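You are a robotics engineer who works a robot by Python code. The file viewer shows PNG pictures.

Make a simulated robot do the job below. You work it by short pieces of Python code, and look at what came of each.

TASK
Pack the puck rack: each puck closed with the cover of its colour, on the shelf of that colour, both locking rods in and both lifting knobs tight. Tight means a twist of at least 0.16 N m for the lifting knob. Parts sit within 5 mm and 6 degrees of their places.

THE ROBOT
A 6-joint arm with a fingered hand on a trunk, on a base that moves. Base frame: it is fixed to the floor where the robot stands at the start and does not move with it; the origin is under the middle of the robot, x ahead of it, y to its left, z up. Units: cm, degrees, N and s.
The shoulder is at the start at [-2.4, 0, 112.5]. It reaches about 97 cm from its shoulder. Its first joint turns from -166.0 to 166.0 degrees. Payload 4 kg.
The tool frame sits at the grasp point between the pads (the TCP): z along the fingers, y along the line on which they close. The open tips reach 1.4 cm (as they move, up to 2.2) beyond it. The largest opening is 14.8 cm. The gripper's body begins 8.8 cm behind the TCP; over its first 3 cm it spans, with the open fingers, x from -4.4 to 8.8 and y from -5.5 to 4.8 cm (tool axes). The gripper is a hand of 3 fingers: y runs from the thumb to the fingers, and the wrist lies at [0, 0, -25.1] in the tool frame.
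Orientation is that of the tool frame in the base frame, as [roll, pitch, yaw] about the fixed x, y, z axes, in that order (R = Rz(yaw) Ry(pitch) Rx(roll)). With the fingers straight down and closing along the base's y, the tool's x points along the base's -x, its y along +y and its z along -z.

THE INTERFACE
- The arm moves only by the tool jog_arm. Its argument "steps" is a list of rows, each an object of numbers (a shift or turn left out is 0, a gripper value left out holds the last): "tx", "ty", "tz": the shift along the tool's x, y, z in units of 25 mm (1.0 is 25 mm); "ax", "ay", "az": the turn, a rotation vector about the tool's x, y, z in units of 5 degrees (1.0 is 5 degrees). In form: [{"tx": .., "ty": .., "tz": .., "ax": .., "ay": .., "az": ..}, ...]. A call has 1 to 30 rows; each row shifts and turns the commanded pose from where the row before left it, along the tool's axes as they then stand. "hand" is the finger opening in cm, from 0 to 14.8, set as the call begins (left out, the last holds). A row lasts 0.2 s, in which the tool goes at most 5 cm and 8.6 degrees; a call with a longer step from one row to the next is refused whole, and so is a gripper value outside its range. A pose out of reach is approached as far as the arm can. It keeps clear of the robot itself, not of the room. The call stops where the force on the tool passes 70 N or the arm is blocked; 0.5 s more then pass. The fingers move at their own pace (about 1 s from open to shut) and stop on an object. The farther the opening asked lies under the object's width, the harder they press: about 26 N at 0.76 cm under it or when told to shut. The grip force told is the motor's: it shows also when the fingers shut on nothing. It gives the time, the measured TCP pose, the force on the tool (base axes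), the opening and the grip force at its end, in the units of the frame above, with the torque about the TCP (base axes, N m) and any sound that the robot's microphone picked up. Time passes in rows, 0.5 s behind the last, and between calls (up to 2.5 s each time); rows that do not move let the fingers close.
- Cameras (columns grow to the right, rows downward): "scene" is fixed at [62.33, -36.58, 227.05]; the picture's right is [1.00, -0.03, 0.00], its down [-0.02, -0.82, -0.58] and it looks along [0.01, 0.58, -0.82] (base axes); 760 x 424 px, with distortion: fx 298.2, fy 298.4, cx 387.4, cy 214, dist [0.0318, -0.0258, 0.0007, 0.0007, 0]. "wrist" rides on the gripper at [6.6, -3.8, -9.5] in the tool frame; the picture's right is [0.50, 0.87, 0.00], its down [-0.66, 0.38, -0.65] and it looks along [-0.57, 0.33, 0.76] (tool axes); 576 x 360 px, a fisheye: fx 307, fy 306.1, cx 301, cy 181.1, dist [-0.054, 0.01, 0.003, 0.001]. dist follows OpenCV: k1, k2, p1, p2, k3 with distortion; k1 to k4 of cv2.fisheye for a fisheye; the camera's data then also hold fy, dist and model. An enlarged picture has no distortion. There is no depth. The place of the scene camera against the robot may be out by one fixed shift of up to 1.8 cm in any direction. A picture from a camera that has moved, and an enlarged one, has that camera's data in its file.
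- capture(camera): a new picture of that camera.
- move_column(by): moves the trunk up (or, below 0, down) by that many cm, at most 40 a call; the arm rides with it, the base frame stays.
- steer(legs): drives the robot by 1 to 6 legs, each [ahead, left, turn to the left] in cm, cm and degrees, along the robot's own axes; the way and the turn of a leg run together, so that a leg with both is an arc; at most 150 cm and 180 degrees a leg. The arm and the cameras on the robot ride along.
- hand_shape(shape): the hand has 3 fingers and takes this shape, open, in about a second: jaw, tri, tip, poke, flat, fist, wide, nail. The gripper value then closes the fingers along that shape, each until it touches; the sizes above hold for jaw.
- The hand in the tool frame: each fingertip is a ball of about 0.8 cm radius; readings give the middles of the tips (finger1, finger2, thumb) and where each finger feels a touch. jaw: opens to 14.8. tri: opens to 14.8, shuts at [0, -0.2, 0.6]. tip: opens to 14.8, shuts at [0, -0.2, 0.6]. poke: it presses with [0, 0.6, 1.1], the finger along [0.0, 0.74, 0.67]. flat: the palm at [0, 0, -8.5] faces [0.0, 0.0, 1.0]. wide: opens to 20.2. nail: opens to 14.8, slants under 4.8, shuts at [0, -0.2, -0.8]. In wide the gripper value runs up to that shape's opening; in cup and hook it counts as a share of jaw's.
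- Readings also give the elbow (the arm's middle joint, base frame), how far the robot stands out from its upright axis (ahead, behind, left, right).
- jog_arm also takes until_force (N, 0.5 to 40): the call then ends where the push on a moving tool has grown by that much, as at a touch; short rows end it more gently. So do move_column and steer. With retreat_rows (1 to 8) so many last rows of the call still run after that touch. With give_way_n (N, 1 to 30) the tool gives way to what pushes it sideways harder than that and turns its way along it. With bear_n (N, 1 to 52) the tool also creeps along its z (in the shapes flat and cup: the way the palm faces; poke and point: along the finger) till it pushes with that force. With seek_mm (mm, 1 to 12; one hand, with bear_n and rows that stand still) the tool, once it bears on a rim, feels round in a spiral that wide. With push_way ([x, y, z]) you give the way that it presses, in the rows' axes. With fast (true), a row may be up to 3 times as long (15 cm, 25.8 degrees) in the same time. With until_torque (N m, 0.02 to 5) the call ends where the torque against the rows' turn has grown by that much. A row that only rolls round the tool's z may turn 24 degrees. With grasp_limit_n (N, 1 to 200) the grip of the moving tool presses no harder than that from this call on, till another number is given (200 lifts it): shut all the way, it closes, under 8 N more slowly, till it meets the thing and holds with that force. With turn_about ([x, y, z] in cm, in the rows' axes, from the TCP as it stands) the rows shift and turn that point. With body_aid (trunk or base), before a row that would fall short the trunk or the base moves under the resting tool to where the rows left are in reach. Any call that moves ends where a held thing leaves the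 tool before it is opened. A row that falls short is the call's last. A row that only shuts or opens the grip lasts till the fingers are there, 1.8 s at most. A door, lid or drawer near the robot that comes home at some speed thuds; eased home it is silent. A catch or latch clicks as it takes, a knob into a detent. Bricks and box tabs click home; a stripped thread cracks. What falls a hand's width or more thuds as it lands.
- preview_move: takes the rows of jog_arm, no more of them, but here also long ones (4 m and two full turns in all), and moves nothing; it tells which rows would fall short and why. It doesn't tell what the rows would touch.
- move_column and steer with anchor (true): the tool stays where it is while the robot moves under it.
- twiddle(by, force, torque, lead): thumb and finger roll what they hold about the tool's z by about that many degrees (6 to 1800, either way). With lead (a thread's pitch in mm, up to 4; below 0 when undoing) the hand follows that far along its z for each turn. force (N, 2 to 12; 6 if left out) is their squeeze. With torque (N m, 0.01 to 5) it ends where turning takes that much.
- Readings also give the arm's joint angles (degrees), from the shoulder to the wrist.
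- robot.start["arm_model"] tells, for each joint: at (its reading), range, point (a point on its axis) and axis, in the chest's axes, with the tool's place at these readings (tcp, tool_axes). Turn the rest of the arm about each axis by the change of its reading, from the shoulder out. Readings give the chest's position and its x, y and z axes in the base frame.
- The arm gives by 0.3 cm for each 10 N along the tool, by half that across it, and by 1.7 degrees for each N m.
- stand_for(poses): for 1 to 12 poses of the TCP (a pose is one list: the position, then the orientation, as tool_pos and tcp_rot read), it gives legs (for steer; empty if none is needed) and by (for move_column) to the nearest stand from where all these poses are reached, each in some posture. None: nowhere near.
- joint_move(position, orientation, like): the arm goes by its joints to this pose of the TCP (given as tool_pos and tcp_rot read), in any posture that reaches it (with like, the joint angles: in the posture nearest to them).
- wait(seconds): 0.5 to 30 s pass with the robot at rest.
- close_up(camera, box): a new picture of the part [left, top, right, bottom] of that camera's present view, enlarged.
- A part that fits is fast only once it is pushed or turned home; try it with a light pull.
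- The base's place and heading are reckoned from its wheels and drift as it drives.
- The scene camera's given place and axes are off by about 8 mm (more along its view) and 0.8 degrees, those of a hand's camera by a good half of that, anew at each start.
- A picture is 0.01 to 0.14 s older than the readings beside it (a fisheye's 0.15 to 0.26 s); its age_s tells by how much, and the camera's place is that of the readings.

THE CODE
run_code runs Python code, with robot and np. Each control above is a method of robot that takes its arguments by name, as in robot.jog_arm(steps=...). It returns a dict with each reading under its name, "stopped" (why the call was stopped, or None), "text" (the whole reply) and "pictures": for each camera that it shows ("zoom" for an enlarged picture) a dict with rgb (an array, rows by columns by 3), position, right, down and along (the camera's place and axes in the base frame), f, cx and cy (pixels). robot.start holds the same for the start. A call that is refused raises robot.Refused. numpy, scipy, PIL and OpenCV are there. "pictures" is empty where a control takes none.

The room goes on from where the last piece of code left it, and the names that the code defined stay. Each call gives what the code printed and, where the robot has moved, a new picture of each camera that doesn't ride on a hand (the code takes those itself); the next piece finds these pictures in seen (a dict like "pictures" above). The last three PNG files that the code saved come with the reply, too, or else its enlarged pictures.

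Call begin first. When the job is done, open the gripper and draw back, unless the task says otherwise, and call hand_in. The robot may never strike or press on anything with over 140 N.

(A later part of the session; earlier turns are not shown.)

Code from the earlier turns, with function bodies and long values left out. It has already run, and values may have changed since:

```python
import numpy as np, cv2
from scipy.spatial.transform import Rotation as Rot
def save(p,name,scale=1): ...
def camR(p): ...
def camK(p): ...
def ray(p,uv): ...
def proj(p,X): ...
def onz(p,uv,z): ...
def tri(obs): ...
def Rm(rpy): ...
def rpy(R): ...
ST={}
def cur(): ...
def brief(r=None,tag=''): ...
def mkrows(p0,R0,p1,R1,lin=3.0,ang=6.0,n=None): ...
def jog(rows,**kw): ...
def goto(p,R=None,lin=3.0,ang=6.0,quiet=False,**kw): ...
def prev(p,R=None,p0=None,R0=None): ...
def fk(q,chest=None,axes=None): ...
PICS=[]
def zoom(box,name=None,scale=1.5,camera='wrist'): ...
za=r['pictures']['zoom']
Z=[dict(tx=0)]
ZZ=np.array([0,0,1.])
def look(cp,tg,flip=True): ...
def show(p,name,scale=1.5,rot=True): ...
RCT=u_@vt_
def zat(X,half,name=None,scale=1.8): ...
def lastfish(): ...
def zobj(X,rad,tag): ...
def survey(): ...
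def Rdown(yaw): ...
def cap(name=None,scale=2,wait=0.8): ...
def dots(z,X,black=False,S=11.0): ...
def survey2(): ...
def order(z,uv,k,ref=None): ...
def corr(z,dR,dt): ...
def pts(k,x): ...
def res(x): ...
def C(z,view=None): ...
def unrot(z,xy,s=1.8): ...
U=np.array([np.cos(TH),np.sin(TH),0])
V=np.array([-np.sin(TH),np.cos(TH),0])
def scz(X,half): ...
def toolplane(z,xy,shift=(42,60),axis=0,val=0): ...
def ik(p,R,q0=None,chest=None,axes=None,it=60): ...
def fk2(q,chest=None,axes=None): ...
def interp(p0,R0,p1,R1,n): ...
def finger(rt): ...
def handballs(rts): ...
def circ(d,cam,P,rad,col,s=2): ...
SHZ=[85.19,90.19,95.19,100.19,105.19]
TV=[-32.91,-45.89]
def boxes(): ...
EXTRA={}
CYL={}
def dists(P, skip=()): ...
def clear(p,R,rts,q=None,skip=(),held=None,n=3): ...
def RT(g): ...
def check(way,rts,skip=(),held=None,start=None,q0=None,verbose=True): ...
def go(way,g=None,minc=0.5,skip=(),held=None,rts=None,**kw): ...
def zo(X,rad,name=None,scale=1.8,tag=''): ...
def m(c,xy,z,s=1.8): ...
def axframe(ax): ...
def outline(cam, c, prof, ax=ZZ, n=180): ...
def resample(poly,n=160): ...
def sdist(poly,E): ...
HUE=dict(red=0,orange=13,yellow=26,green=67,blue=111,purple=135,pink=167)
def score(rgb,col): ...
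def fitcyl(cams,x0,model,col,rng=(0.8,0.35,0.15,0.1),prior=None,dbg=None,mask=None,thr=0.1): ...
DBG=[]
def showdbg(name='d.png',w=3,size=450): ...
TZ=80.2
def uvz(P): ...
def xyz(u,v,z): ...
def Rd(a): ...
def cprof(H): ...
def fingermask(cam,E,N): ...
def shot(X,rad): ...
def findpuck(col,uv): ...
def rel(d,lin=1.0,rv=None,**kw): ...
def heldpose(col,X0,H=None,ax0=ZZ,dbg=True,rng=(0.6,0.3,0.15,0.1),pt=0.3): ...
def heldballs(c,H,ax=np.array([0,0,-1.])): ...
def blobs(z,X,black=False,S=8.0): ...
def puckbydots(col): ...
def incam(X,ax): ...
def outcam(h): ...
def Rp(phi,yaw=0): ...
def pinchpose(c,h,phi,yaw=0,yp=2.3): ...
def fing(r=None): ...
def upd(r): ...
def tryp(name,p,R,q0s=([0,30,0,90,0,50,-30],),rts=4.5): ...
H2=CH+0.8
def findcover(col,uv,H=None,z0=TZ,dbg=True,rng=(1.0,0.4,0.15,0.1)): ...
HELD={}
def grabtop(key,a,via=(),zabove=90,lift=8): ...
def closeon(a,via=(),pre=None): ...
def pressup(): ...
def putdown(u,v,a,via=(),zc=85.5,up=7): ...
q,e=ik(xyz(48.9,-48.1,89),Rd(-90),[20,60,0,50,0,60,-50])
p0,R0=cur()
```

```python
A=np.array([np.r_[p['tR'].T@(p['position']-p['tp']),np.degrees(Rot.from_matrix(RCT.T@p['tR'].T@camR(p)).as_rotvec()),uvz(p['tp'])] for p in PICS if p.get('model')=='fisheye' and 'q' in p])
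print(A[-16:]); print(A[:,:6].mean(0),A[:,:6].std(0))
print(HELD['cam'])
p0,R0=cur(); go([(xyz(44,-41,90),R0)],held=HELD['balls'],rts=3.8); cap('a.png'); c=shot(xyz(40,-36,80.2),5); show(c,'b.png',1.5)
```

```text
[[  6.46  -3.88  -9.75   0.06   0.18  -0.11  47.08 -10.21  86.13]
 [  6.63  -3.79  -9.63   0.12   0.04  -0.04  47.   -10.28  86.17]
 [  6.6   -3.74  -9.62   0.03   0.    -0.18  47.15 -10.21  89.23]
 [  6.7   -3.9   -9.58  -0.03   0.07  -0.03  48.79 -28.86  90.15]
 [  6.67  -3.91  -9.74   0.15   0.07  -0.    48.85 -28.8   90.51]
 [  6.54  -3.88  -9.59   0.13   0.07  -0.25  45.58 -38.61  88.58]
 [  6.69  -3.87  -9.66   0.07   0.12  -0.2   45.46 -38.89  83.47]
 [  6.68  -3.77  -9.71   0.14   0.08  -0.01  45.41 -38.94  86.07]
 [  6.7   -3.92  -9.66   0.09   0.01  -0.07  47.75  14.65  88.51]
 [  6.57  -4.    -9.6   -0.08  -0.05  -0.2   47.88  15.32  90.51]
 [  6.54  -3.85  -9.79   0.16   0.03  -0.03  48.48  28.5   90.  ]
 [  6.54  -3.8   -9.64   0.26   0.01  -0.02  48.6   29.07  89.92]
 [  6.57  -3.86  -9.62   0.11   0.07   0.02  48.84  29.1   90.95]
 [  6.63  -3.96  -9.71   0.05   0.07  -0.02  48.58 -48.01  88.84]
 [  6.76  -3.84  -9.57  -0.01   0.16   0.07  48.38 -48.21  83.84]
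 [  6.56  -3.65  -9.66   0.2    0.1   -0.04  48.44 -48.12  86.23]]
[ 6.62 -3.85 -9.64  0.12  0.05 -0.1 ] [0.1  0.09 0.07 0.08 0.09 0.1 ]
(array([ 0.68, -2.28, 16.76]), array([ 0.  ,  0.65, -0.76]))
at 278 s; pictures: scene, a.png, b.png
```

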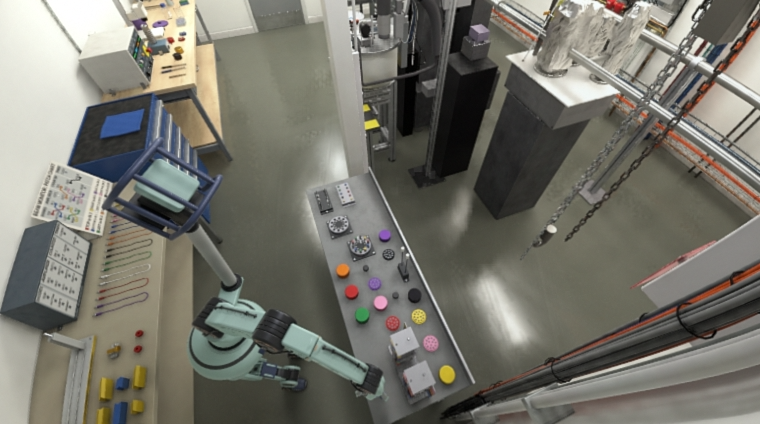

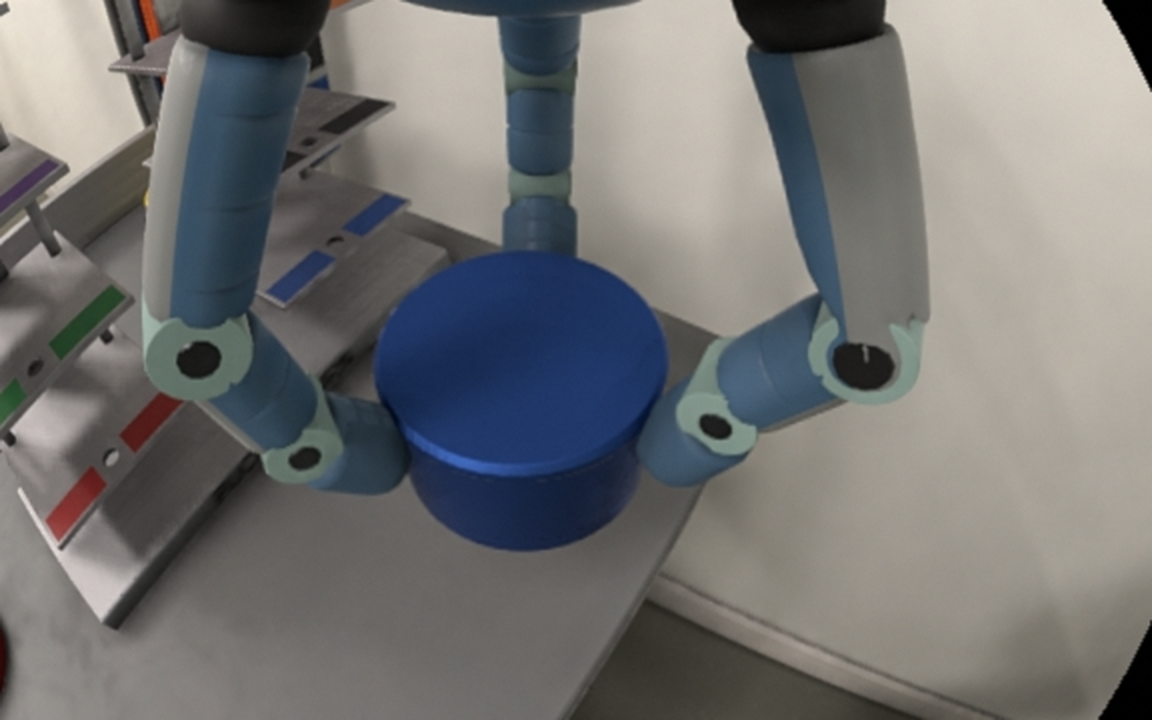

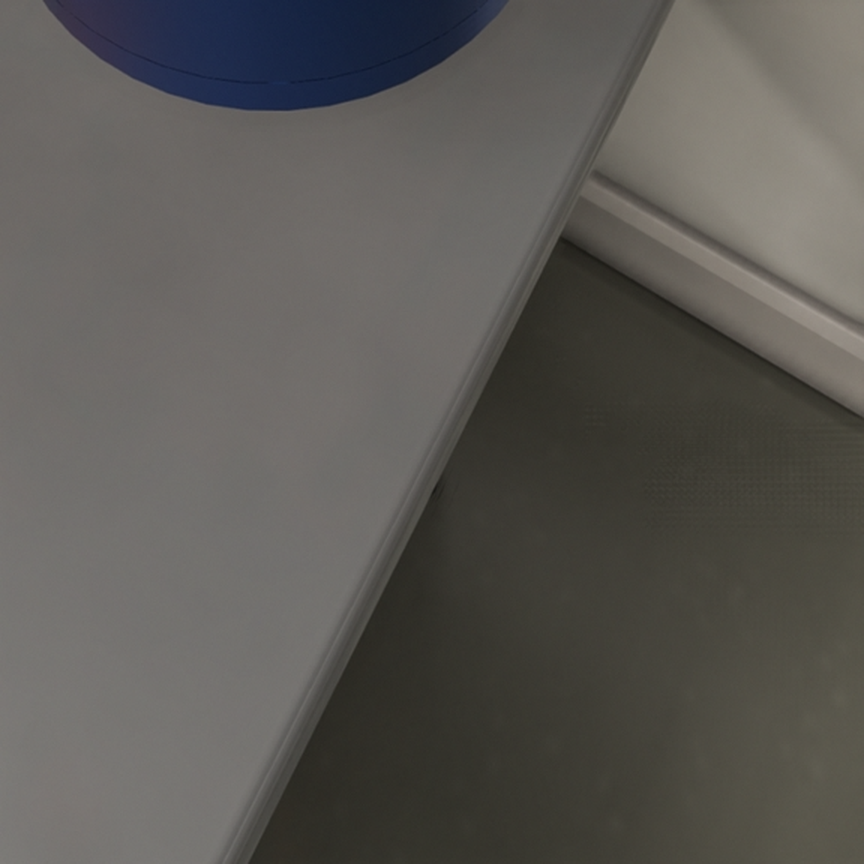

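```python
print(uvz(onz(c,unrot(c,[(215,864),(440,420),(648,0)],1.5),80.2)),uvz(onz(c,unrot(c,[(248,864),(560,237),(672,0)],1.5),79.9)))
EV=-41.0
def pinchballs(phi,h,yp=2.1):
    R=Rp(phi); return heldballs(np.array([0,yp,0.6])-R.T@ZZ*h,H2,R.T@ZZ)
for phi,ue in((48,42.2),(55,41.8)):
    h=1.45; c0=xyz(ue,EV,TZ)
    pre=pinchpose(xyz(ue-5,EV,TZ+8),h,phi); pk=pinchpose(c0,h,phi)
    print(phi,'open',clear(*pk,RT(9.0),n=3),'closed',clear(*pk,[4.45,4.45,3.8],n=3))
    check([(xyz(38,EV,94),Rd(-90)),pinchpose(xyz(ue-1,EV,TZ+9),h,phi),pinchpose(xyz(ue-1,EV,TZ+1),h,phi),pk],RT(9.0))
    for t,lev in((1,0),(0,0),(0,3),(1,3)):
        check([pinchpose(xyz(ue,EV,TZ+6),h,phi,yp=2.1),pinchpose(xyz(50,TV[t],SHZ[lev]+0.3),h,phi,yp=2.1),pinchpose(xyz(57.3,TV[t],SHZ[lev]+0.3),h,phi,yp=2.1)],[4.45,4.45,3.8],skip=('table',),held=pinchballs(phi,h),start=pk,q0=ik(*pk,[37,52,0,105,106,45,-157])[0])
```

```text
[[ 40.32 -32.42  80.2 ]
 [ 40.19 -37.63  80.2 ]
 [ 40.09 -44.76  80.2 ]] [[ 40.01 -32.59  79.9 ]
 [ 39.79 -40.72  79.9 ]
 [ 39.76 -45.12  79.9 ]]
48 open [(0.81, 'table', 'f0_l2'), (0.81, 'tableL', 'f0_l2'), (0.81, 'tableR', 'f0_l2')] closed [(0.49, 'table', 'f0_l2'), (0.49, 'tableL', 'f0_l2'), (0.49, 'tableR', 'f0_l2')]
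check: clear (0.81, 'table', 'f0_l2') ikerr 0.01 jump 11 lim 17 |q6|min 33 q [  38.   52.    0.  104.  105.   45. -155.]
check: clear (0.18, 'shelf1_1', 'f0_l1') ikerr 0.00 jump 4 lim 19 |q6|min 37 q [  28.   57.    0.   75.   85.   37. -119.]
check: clear (0.18, 'shelf0_1', 'f1_l1') ikerr 0.00 jump 3 lim 18 |q6|min 33 q [  19.   47.    0.   99.  112.   33. -144.]
check: clear (0.18, 'shelf0_4', 'f1_l1') ikerr 0.00 jump 3 lim 19 |q6|min 31 q [  20.   29.    0.  101.   87.   31. -115.]
check: clear (0.18, 'shelf1_4', 'f0_l1') ikerr 0.00 jump 4 lim 19 |q6|min 41 q [ 29.  42.   0.  77.  69.  41. -99.]
55 open [(0.84, 'table', 'f0_l2'), (0.84, 'tableL', 'f0_l2'), (0.84, 'tableR', 'f0_l2')] closed [(0.49, 'table', 'f0_l2'), (0.49, 'tableL', 'f0_l2'), (0.49, 'tableR', 'f0_l2')]
check: clear (0.84, 'table', 'f0_l2') ikerr 0.01 jump 11 lim 11 |q6|min 33 q [  39.   56.    0.  104.  109.   53. -161.]
check: clear (0.3, 'shelf1_0', 'held') ikerr 0.00 jump 4 lim 12 |q6|min 42 q [  29.   58.    0.   77.   97.   42. -131.]
check: clear (0.3, 'shelf0_0', 'held') ikerr 0.00 jump 3 lim 11 |q6|min 42 q [  20.   49.    0.  101.  122.   42. -154.]
check: clear (0.3, 'shelf0_3', 'held') ikerr 0.00 jump 3 lim 12 |q6|min 36 q [  21.   31.    0.  104.  104.   36. -132.]
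check: clear (0.3, 'shelf1_3', 'held') ikerr 0.00 jump 3 lim 12 |q6|min 43 q [  30.   42.    0.   81.   83.   43. -113.]
at 278 s; pictures: none, as the robot has not moved
```

```python
PCTm=A[:,:3].mean(0); RCTm=RCT@Rot.from_rotvec(np.radians(A[:,3:6].mean(0))).as_matrix()
def campose(p=None):
    p=p or lastfish(); R=camR(p)@RCTm.T; return p['position']-R@PCTm,R
def servo(pt,Rt,lin=0.5,**kw):
    p,R=campose(); return rel(pt-p,lin=lin,rv=np.degrees(Rot.from_matrix(Rt@R.T).as_rotvec()),**kw)
putdown(42.3,EV,-90)
phi,h=48,1.5
u,v=CYL['closed_blue'][:2]
go([(xyz(39,EV,94),Rd(-90)),pinchpose(xyz(u-2,v,TZ+9),h,phi),pinchpose(xyz(u-2.5,v,TZ+1.5),h,phi)],g=9.0)
cap('a.png'); x,n=findcover('blue',(u,v),H2); print(uvz(x),n,ST['joint angles']); showdbg()
```

```text
put closed_blue [ 42.54 -40.89  80.11] 144
[ 43.18 -41.46  79.91] 67 [39.9, 49.9, 0.0, 107.1, 103.3, 46.5, -156.3]
at 293 s; pictures: scene, a.png, d.png
```

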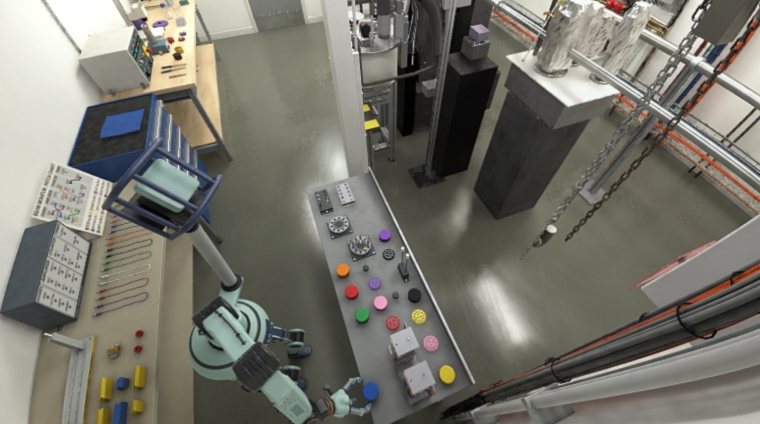

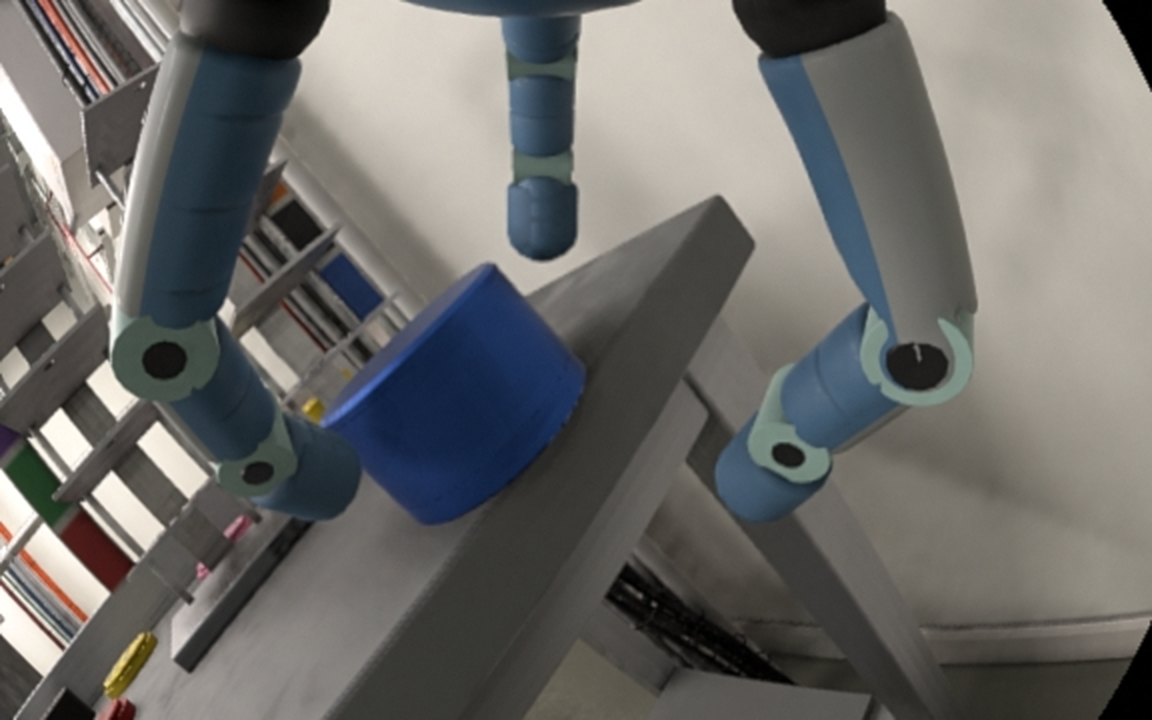

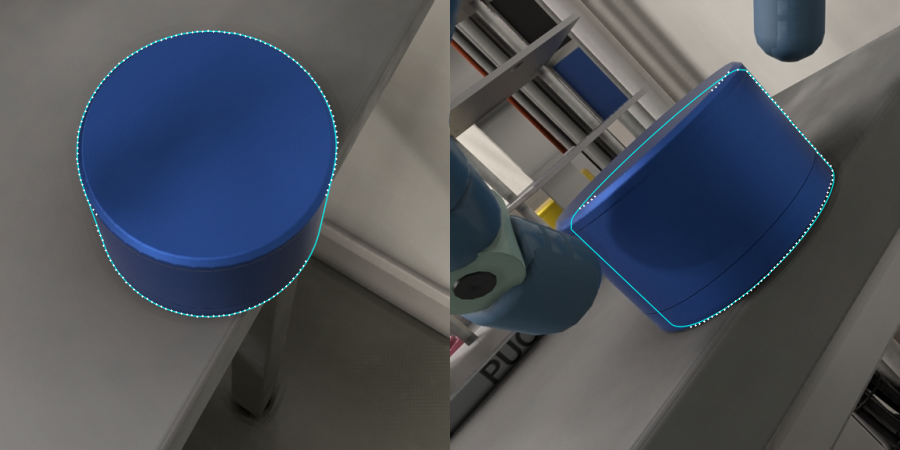

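```python
lib13=r'''
def score(rgb,col):
    f=cv2.GaussianBlur(rgb,(0,0),0.9)
    if col in('black','dark'): return -np.log(f.astype(float).mean(2)+8)*0.5
    if col=='white': return np.log(f.astype(float).mean(2)+8)*0.5
    hsv=cv2.cvtColor(f,cv2.COLOR_RGB2HSV).astype(float); dh=np.abs((hsv[...,0]-HUE[col]+90)%180-90)
    sat=(f.max(2).astype(float)-f.min(2))/(f.max(2)+12.)
    s=sat*np.clip((24-dh)/8,0,1) if col!='blue' else sat*np.clip((hsv[...,0]-106)/3,0,1)*(dh<25)
    s=np.tanh(s/SATC.get(col,0.3))*0.6
    return cv2.GaussianBlur(s,(0,0),0.7)
SATC=dict(blue=0.25,red=0.45,orange=0.5,yellow=0.5,green=0.25,pink=0.25,purple=0.25)
def fingermask(cam,E,N):
    tips=np.array(cam['tips']); B,_=handballs([np.hypot(t[0],t[1]) for t in tips]); P=B[:,:3]@cam['tR'].T+cam['tp']
    sel=np.array([t.startswith(('f0','f2')) for t in _]); P=P[sel]; rad=B[sel,3]-0.05
    d=ray(cam,E); w=P-cam['position']; al=d@w.T; dist=np.sqrt(np.maximum((w*w).sum(1)[None]-al**2,0))
    return (dist>rad[None]).all(1)
'''
exec(lib13)
x,n=findcover('blue',(u,v),H2,rng=(0.4,0.2,0.1)); print(uvz(x),n)
Xc,ax,n=heldpose('blue',xyz(u,v,TZ),H2,rng=(0.4,0.2,0.1)); print(uvz(Xc),np.degrees([ax@U,ax@V]),n); showdbg(size=576)
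```

```text
[ 42.53 -40.98  80.23] 141
[ 42.55 -40.99  80.22] [-0.21  0.07] 145
at 293 s; pictures: d.png
```

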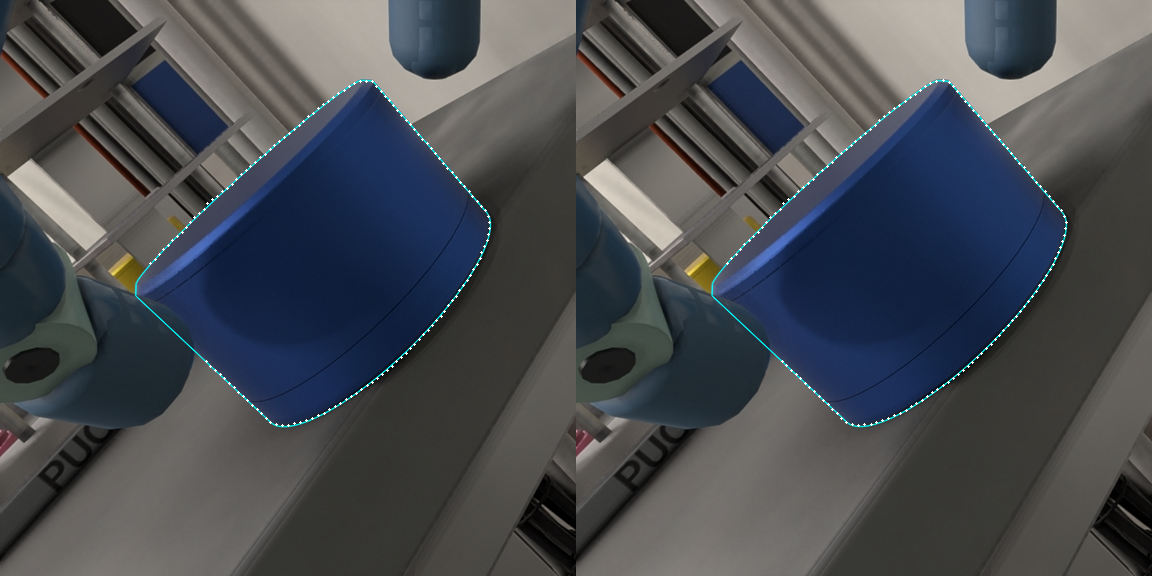

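```python
pt,Rt=pinchpose(x,h,phi); print(clear(pt,Rt,RT(9),n=3),clear(pt,Rt,[4.45,4.45,3.8],n=3))
r=servo(pt,Rt,lin=0.4,until_force=4); brief()
cap(); p,R=campose(); x,n=findcover('blue',uvz(x),H2,rng=(0.4,0.2,0.1)); print('pair line minus puck',uvz(p+R@np.array([0,2.3,0.6]))-uvz(x),n)
jog(Z*3,hand=7.4); fing(); jog(Z*4,hand=6.0); fing()
rel([0,0,1.5],lin=0.3); cap('a.png',wait=1.0); fing()
Xc,ax,n=heldpose('blue',x+1.3*ZZ,H2); p,R=campose(); print(uvz(Xc),np.degrees([ax@U,ax@V]),n,'pair',uvz(p+R@np.mean(ST['fingertips'][:2],0))-uvz(Xc)); showdbg(size=576)
```

```text
[(0.26, 'closed_blue', 'f0_l2'), (0.89, 'table', 'f0_l2'), (0.89, 'tableL', 'f0_l2')] [(-0.48, 'closed_blue', 'f0_l2'), (0.29, 'tableR', 'f2_l2'), (0.57, 'table', 'f0_l2')]
 t 294.8 pos [52.72, -23.37, 80.33] rot [132.0, -0.1, 111.6] F [0.3, -0.7, -0.8] T [-0.02, -0.02, 0.01] gap 8.93 grip 0.1 stop None
pair line minus puck [ 0.11 -0.14  1.53] 141
gap 7.54 grip 0.0 [[3.98, 2.35, 0.58], [-3.93, 2.4, 0.59], [-0.03, -4.53, 0.6]] [[3.25, 2.44, 0.65], [-3.23, 2.33, 0.6], None] [0.5, 1.1, -0.5] [-0.05, 0.11, 0.67]
gap 6.43 grip 0.1 [[3.8, 2.15, 0.72], [-3.81, 2.13, 0.7], [-0.02, -3.83, 0.57]] [[3.31, 2.06, 0.67], [-3.22, 2.06, 0.6], None] [0.1, -0.9, 2.5] [-0.12, -0.11, 2.39]
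gap 6.27 grip 0.0 [[3.85, 1.89, 0.58], [-3.7, 1.99, 0.57], [-0.02, -3.83, 0.57]] [[3.25, 1.86, 0.61], [-3.32, 1.9, 0.59], None] [-0.7, -0.5, -1.2] [-0.27, 0.35, -1.66]
[ 42.24 -40.82  81.38] [0.21 0.73] 110 pair [ 0.12 -0.01  1.4 ]
at 302 s; pictures: scene, a.png, d.png
```

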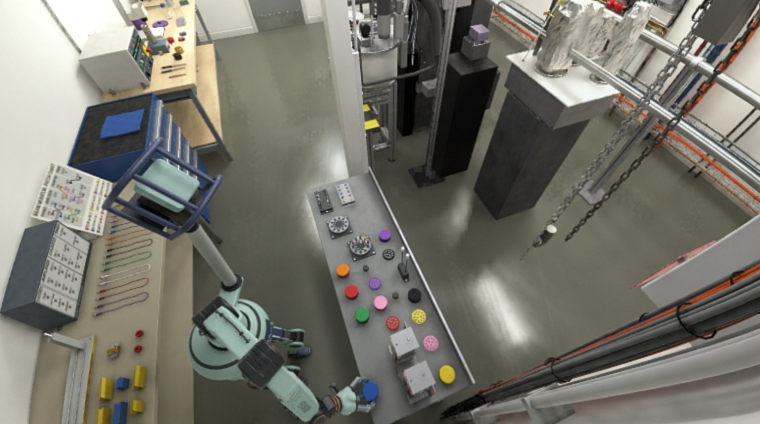

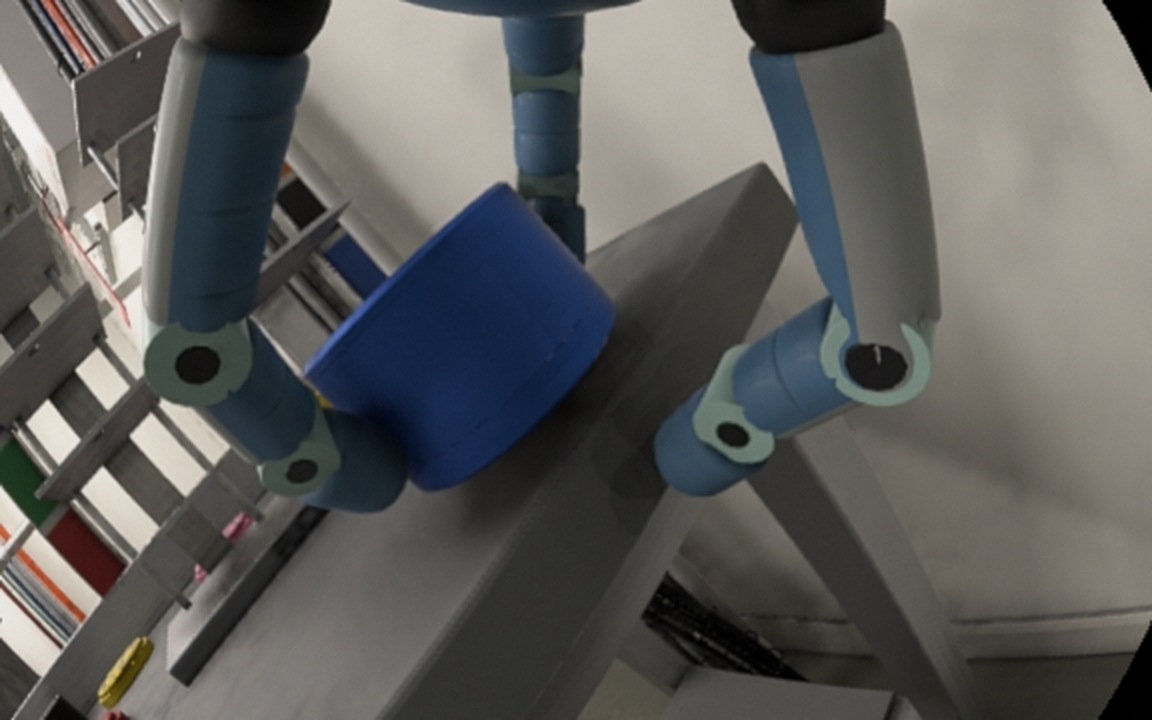

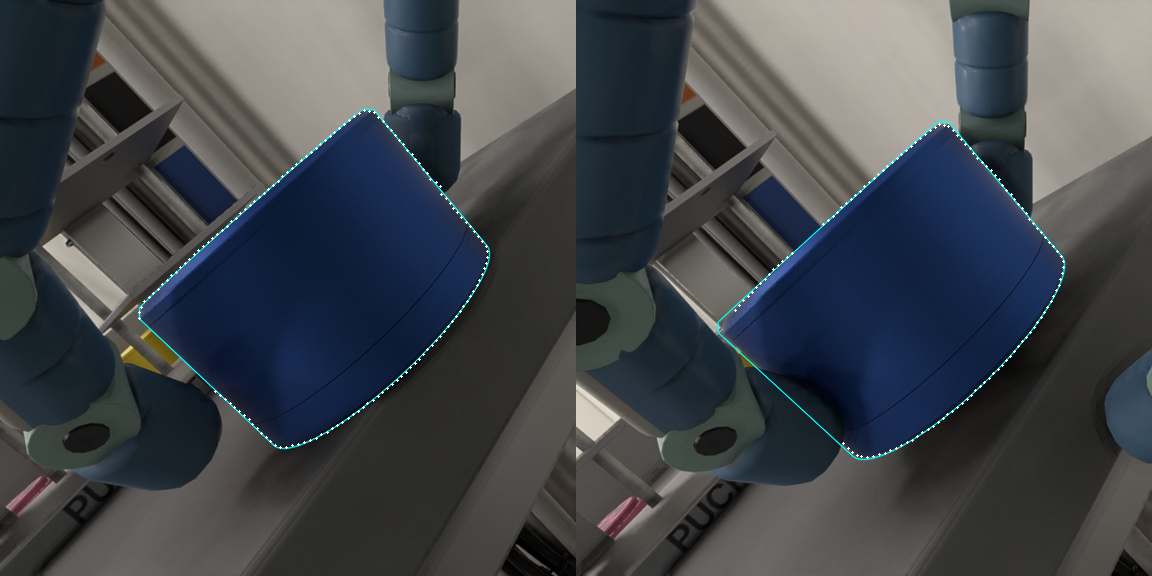

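```python
def overlay(c,name,scale=1.8,extra=None):
    im=cv2.resize(c['rgb'],None,fx=scale,fy=scale,interpolation=cv2.INTER_CUBIC)
    def line(P,col):
        P=np.array(P); ok=(P-c['position'])@c['along']>1
        if ok.all(): cv2.polylines(im,[np.round(((proj(c,P)+0.5)*scale-0.5)*16).astype(np.int32)],False,col,1,cv2.LINE_AA,4)
    for v in TV:
        for z in SHZ:
            line([xyz(64.95,v+4,z),xyz(56.17,v+4,z),xyz(56.17,v-4,z)],(255,255,0))
            line([xyz(57.2+.375*np.cos(t),v+.375*np.sin(t),z) for t in np.linspace(0,6.3,16)],(255,0,255))
    for P in extra or []: line(P,(0,255,255))
    save(cv2.rotate(im,cv2.ROTATE_180),name)
def holdnow(col,Xc,ax):
    p,R=campose(); HELD.update(col=col,H=H2,cam=incam(Xc,ax),tool=R.T@(Xc-p),tax=R.T@ax); HELD['balls']=heldballs(HELD['tool'],H2,HELD['tax'])
holdnow('blue',Xc,ax); del CYL['closed_blue']
PRT=[4.45,4.45,3.8]
R=Rp(phi); off=R@HELD['tool']
go([(xyz(42.2,-40.9,86.3)-off,R),(xyz(50.5,TV[1],85.6)-off,R)],rts=PRT,held=HELD['balls'],minc=0.15,lin=1.2)
cap(); Xc,ax=outcam(HELD['cam']); print(uvz(Xc)); Xc,ax,n=heldpose('blue',Xc,H2,ax0=ax,rng=(0.3,0.15,0.1)); print(uvz(Xc),np.degrees([ax@U,ax@V]),n)
c=shot(xyz(55,TV[1],88),7.5); overlay(c,'a.png'); showdbg(size=576)
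```

```text
[ 50.69 -45.9   85.7 ]
[ 51.03 -46.02  85.89] [-1.3   0.61] 123
at 307 s; pictures: scene, a.png, d.png
```

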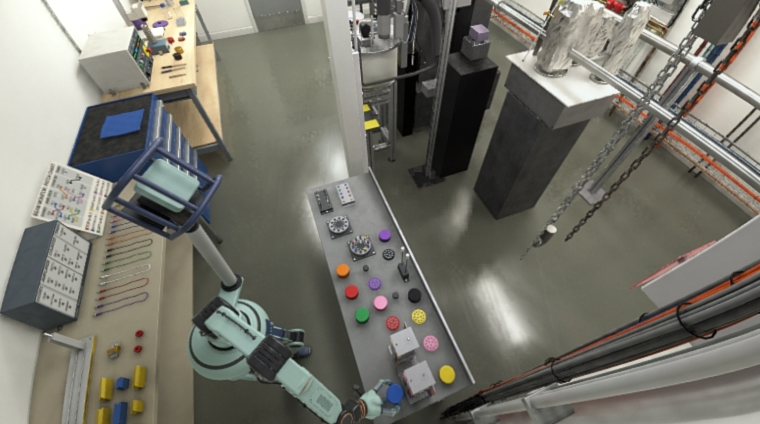

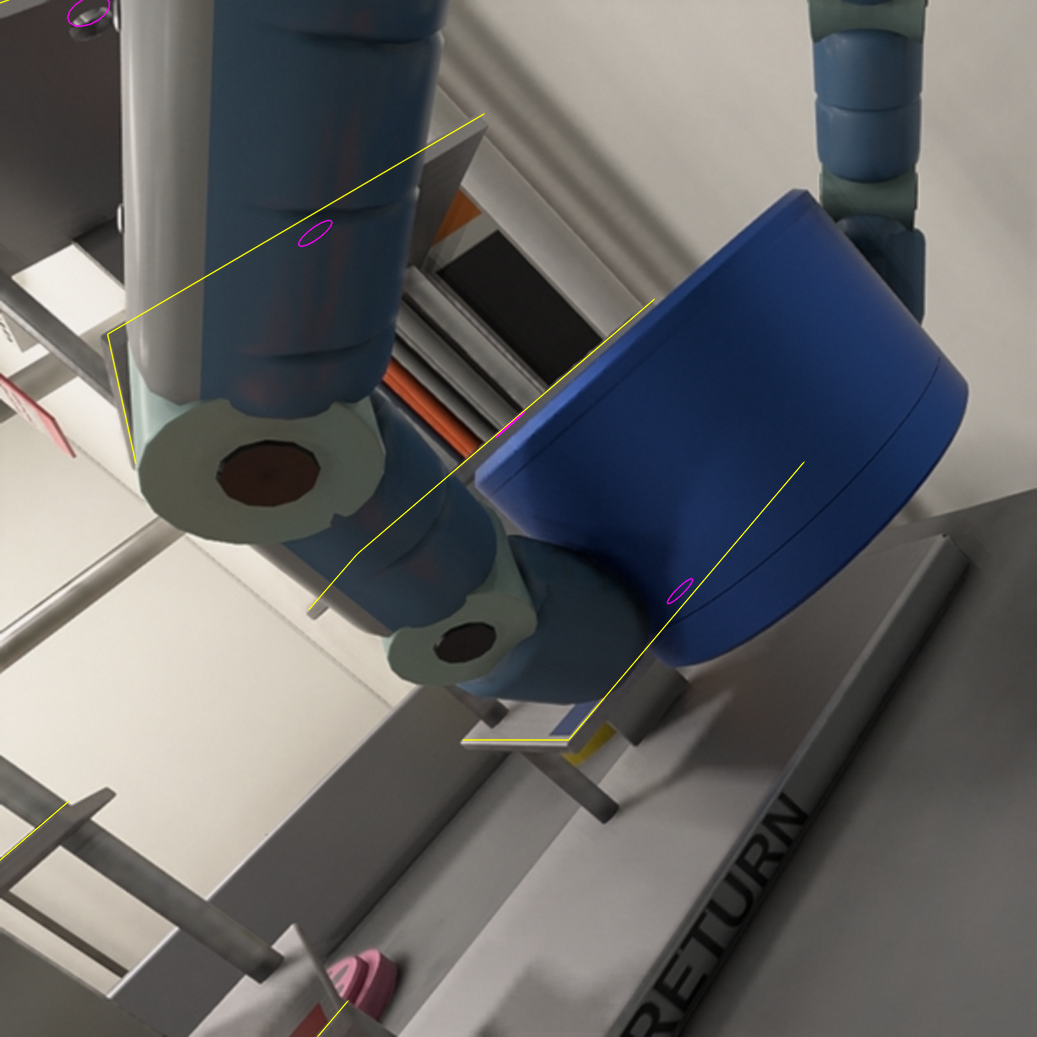

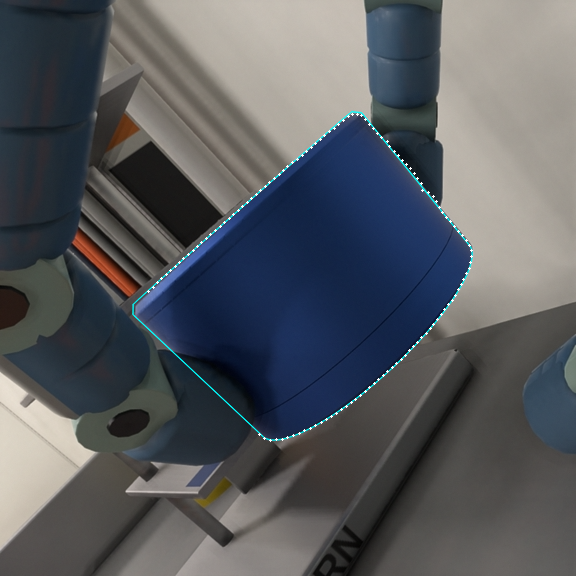

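```python
def aim(target,tilt=True,lin=0.5,**kw):
    Xc,ax=outcam(HELD['cam']); p,R=campose(); rv=np.cross(ax,ZZ) if tilt else np.zeros(3); dR=Rot.from_rotvec(rv).as_matrix()
    return rel(target-dR@(Xc-p)-p,lin=lin,rv=np.degrees(rv),ang=1.5,**kw)
def remeasure(rng=(0.45,0.2,0.1),wait=0.8):
    cap(wait=wait); Xc,ax=outcam(HELD['cam']); Xc,ax,n=heldpose(HELD['col'],Xc,H2,ax0=ax,rng=rng); p,R=campose()
    print('puck',uvz(Xc),'tilt',np.degrees([ax@U,ax@V]),n,'pair',uvz(p+R@np.mean(ST['fingertips'][:2],0))-uvz(Xc),'F',ST.get('mean force'))
    if n<60: raise RuntimeError('bad fit')
    holdnow(HELD['col'],Xc,ax); return uvz(Xc),ax
holdnow('blue',Xc,ax); fing()
aim(xyz(52.2,TV[1],85.45)); remeasure(); fing()
r=aim(xyz(55.0,TV[1],85.45),tilt=False,lin=0.3,until_force=2); print(r['stopped']); remeasure(); fing()
c=shot(xyz(57,TV[1],88),7.5); overlay(c,'a.png'); showdbg(size=576)
```

```text
gap 6.38 grip 0.0 [[3.69, 2.17, 0.64], [-3.74, 2.24, 0.61], [-0.02, -3.83, 0.57]] [[3.29, 2.22, 0.57], [-3.32, 2.2, 0.54], None] [-0.2, 0.1, -1.1] [0.05, -0.18, -1.73]
puck [ 52.03 -46.07  85.41] tilt [ 0.07 -0.16] 109 pair [ 0.03 -0.05  1.32] F [0.18, 0.01, -1.54]
gap 6.37 grip 0.0 [[3.69, 2.17, 0.64], [-3.83, 2.15, 0.68], [-0.02, -3.83, 0.57]] [[3.32, 2.21, 0.66], [-3.37, 2.21, 0.68], None] [-0.8, 1.2, -0.7] [0.18, 0.01, -1.54]
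None
puck [ 55.12 -45.73  85.47] tilt [ 0.26 -0.04] 108 pair [ 0.09 -0.02  1.35] F [0.16, 0.12, -1.14]
gap 6.33 grip 0.1 [[3.69, 2.17, 0.64], [-3.73, 2.24, 0.7], [-0.02, -3.83, 0.57]] [[3.35, 2.22, 0.6], [-3.32, 2.24, 0.57], None] [0.5, 0.0, -2.4] [0.16, 0.12, -1.14]
at 312 s; pictures: scene, a.png, d.png
```

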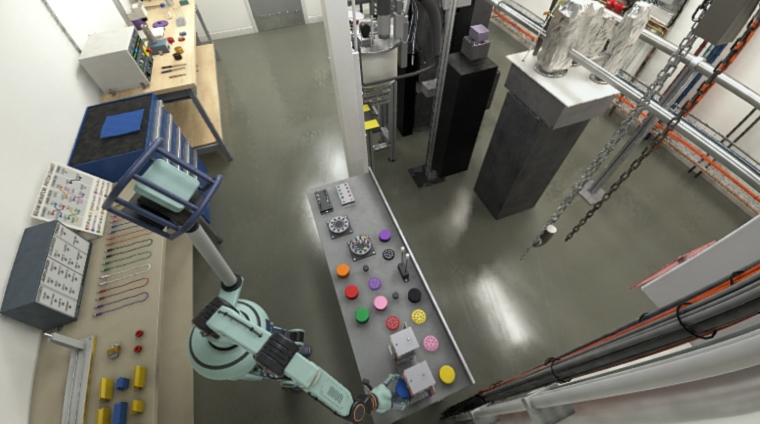

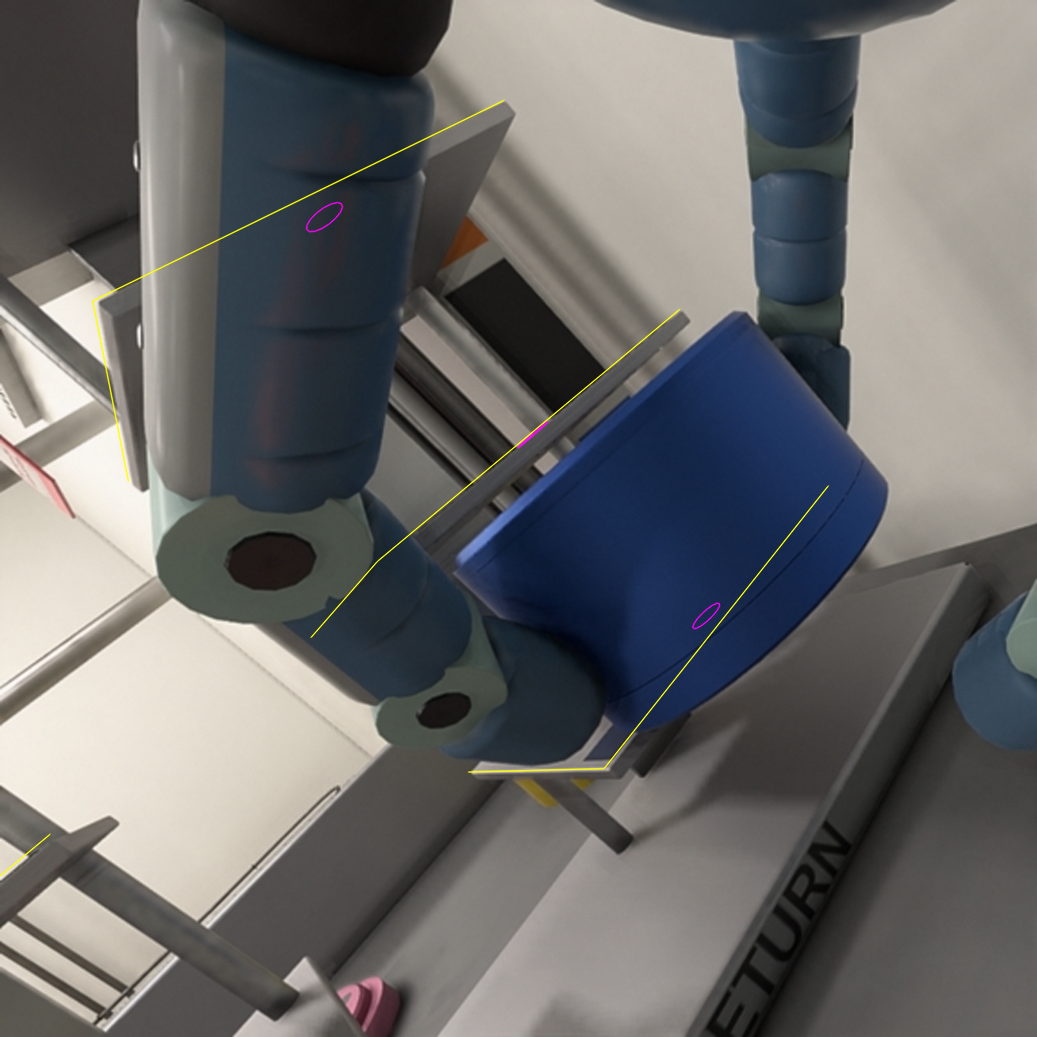

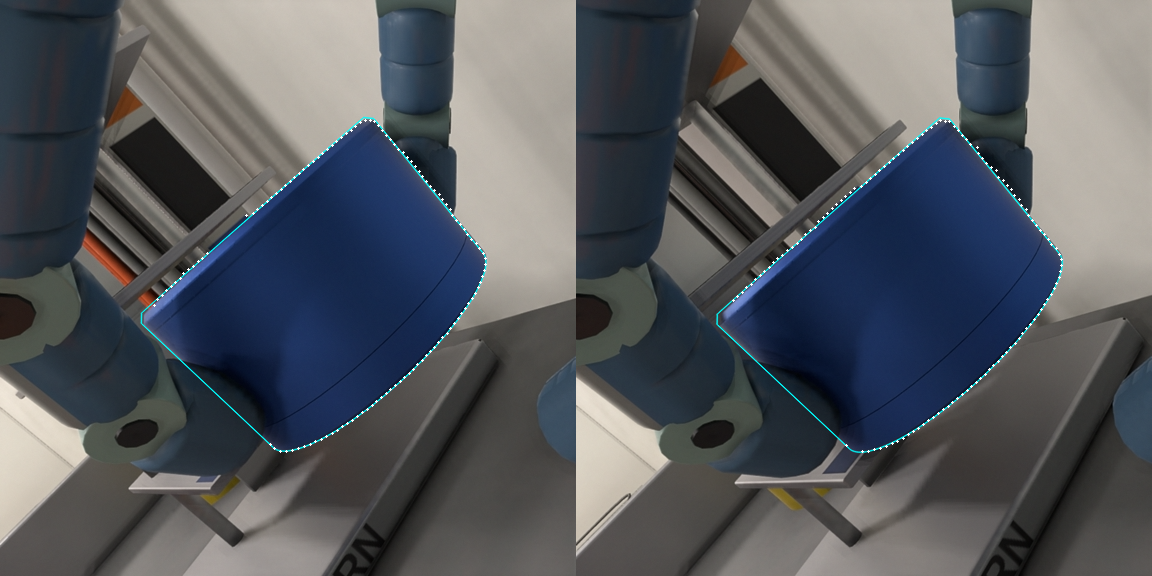

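```python
r=aim(xyz(57.5,TV[1]+0.05,85.36),tilt=False,lin=0.2,until_force=2); print(r['stopped']); remeasure(); fing()
r=rel([0,0,-0.6],lin=0.06,until_force=2); print(r['stopped']); remeasure(); fing()
p,R=campose(); print(clear(p,R,RT(8.1),n=4))
c=shot(xyz(57,TV[1],87),7.5); overlay(c,'a.png'); showdbg(size=576)
```

```text
None
puck [ 57.39 -45.94  85.44] tilt [0.31 0.23] 103 pair [0.01 0.01 1.46] F [-0.01, 0.06, -1.54]
gap 6.35 grip 0.1 [[3.69, 2.17, 0.64], [-3.78, 2.29, 0.52], [-0.02, -3.83, 0.57]] [[3.39, 2.24, 0.64], [-3.37, 2.17, 0.64], None] [0.3, 0.7, -1.1] [-0.01, 0.06, -1.54]
stopped in row 5: the force on the tool changed by as much as was asked; the commanded pose now lies on the row's line, as far along as the tool got
puck [ 57.48 -45.93  85.18] tilt [ 0.36 -0.11] 113 pair [-0.03  0.02  1.46] F [-0.15, 0.02, 0.42]
gap 6.35 grip 0.1 [[3.67, 2.07, 0.56], [-3.66, 2.21, 0.63], [-0.02, -3.83, 0.57]] [[3.28, 2.05, 0.61], [-3.33, 2.15, 0.61], None] [-0.2, 0.8, 0.7] [-0.15, 0.02, 0.42]
[(0.22, 'shelf1_1', 'f0_l1'), (0.45, 'table', 'f2_l2'), (0.45, 'tableL', 'f2_l2'), (0.45, 'tableR', 'f2_l2')]
at 318 s; pictures: scene, a.png, d.png
```

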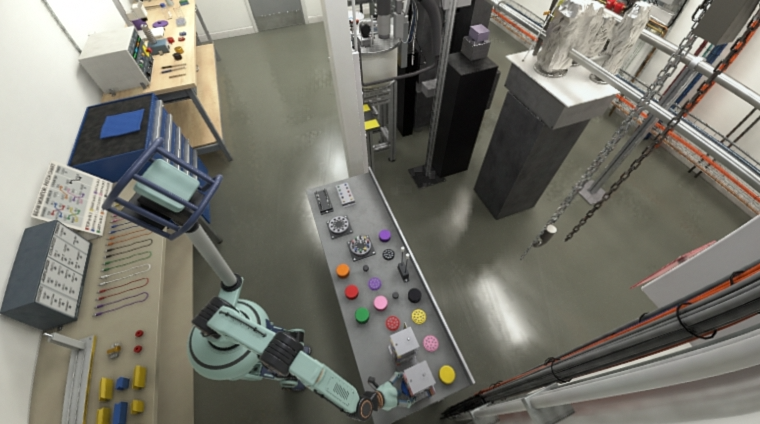

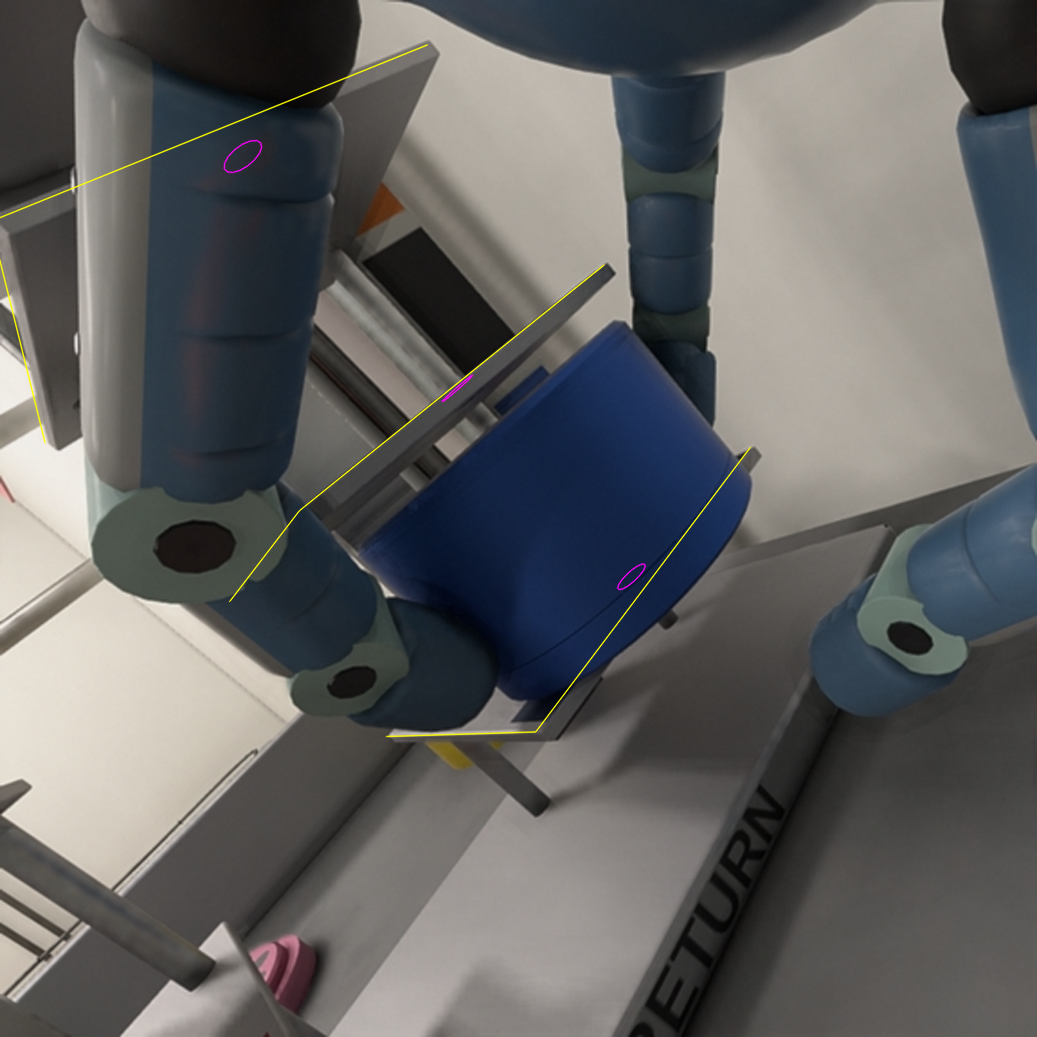

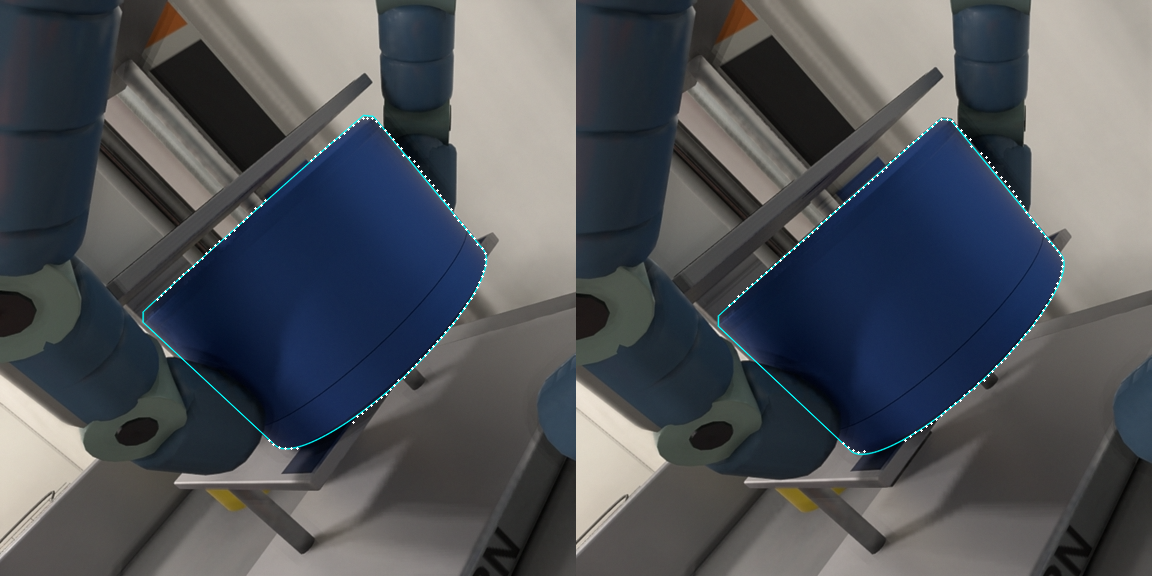

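```python
for gg in (7.0,7.7,8.25):
    jog(Z*2,hand=gg); fing()
r=rel(-2*U+0.1*ZZ,lin=0.3,until_force=2); print(r['stopped'])
r=rel(-4.5*U+0.8*ZZ,lin=0.8); cap()
Xc,ax,n=heldpose('blue',xyz(57.5,TV[1],85.19),H2); print(uvz(Xc),np.degrees([ax@U,ax@V]),n)
c=shot(xyz(57,TV[1],87),7.5); overlay(c,'a.png'); showdbg(size=576)
def pushpose(u,v,zs,phi,gg,h,yaw=0):
    rt=RT(gg); du=np.sqrt(4.15**2-(rt*0.866)**2); return pinchpose(xyz(u-du,v,zs),h,phi,yaw,yp=rt/2)
g=uvz(Xc); HELD.clear()
for phi_ in (62,66,70,74):
    for gg in (2.5,3,3.5,4):
        best=max((min(clear(*pushpose(u_,TV[1],SHZ[0],phi_,gg,h_),RT(gg),n=1)[0] for u_ in (59,60,60.7,61.5))+(h_,)) for h_ in (1.2,1.4,1.6,1.8))
        print(phi_,gg,best)
```

```text
gap 6.91 grip 0.0 [[3.74, 2.23, 0.52], [-3.89, 2.16, 0.62], [0.04, -4.34, 0.56]] [[3.32, 2.21, 0.57], [-3.32, 2.2, 0.55], None] [0.1, -0.3, 0.5] [0.06, 0.14, 0.21]
gap 7.5 grip 0.0 [[3.7, 2.49, 0.53], [-3.76, 2.3, 0.47], [-0.06, -4.63, 0.63]] [[3.25, 2.5, 0.45], [-3.26, 2.27, 0.51], None] [-0.4, 0.0, -1.8] [-0.06, 0.08, -1.04]
gap 7.86 grip 0.1 [[3.88, 2.41, 0.59], [-3.92, 2.42, 0.61], [0.04, -4.94, 0.6]] [[3.3, 2.43, 0.64], [-3.27, 2.32, 0.63], None] [-0.1, 0.1, -0.7] [-0.05, 0.12, -1.37]
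None
[ 56.7  -45.21  85.51] [-4.47  2.52] 33
62 2.5 (0.29, 'shelf1_1', 'f0_l1', 1.2)
62 3 (0.26, 'shelf1_1', 'f1_l1', 1.2)
62 3.5 (0.23, 'shelf1_1', 'f1_l1', 1.2)
62 4 (0.21, 'shelf1_1', 'f1_l1', 1.2)
66 2.5 (0.3, 'shelf1_0', 'f0_l2', 1.2)
66 3 (0.37, 'shelf1_1', 'f0_l1', 1.4)
66 3.5 (0.34, 'shelf1_1', 'f0_l1', 1.4)
66 4 (0.32, 'shelf1_1', 'f0_l1', 1.4)
70 2.5 (0.3, 'shelf1_0', 'f0_l2', 1.2)
70 3 (0.5, 'shelf1_0', 'f0_l2', 1.4)
70 3.5 (0.5, 'shelf1_0', 'f0_l2', 1.4)
70 4 (0.38, 'shelf1_1', 'f0_l1', 1.6)
74 2.5 (0.36, 'shelf1_0', 'f2_l2', 1.4)
74 3 (0.52, 'shelf1_0', 'f2_l2', 1.6)
74 3.5 (0.5, 'shelf1_1', 'f0_l1', 1.8)
74 4 (0.34, 'rackbase', 'f2_l2', 1.8)
at 327 s; pictures: scene, a.png, d.png
```

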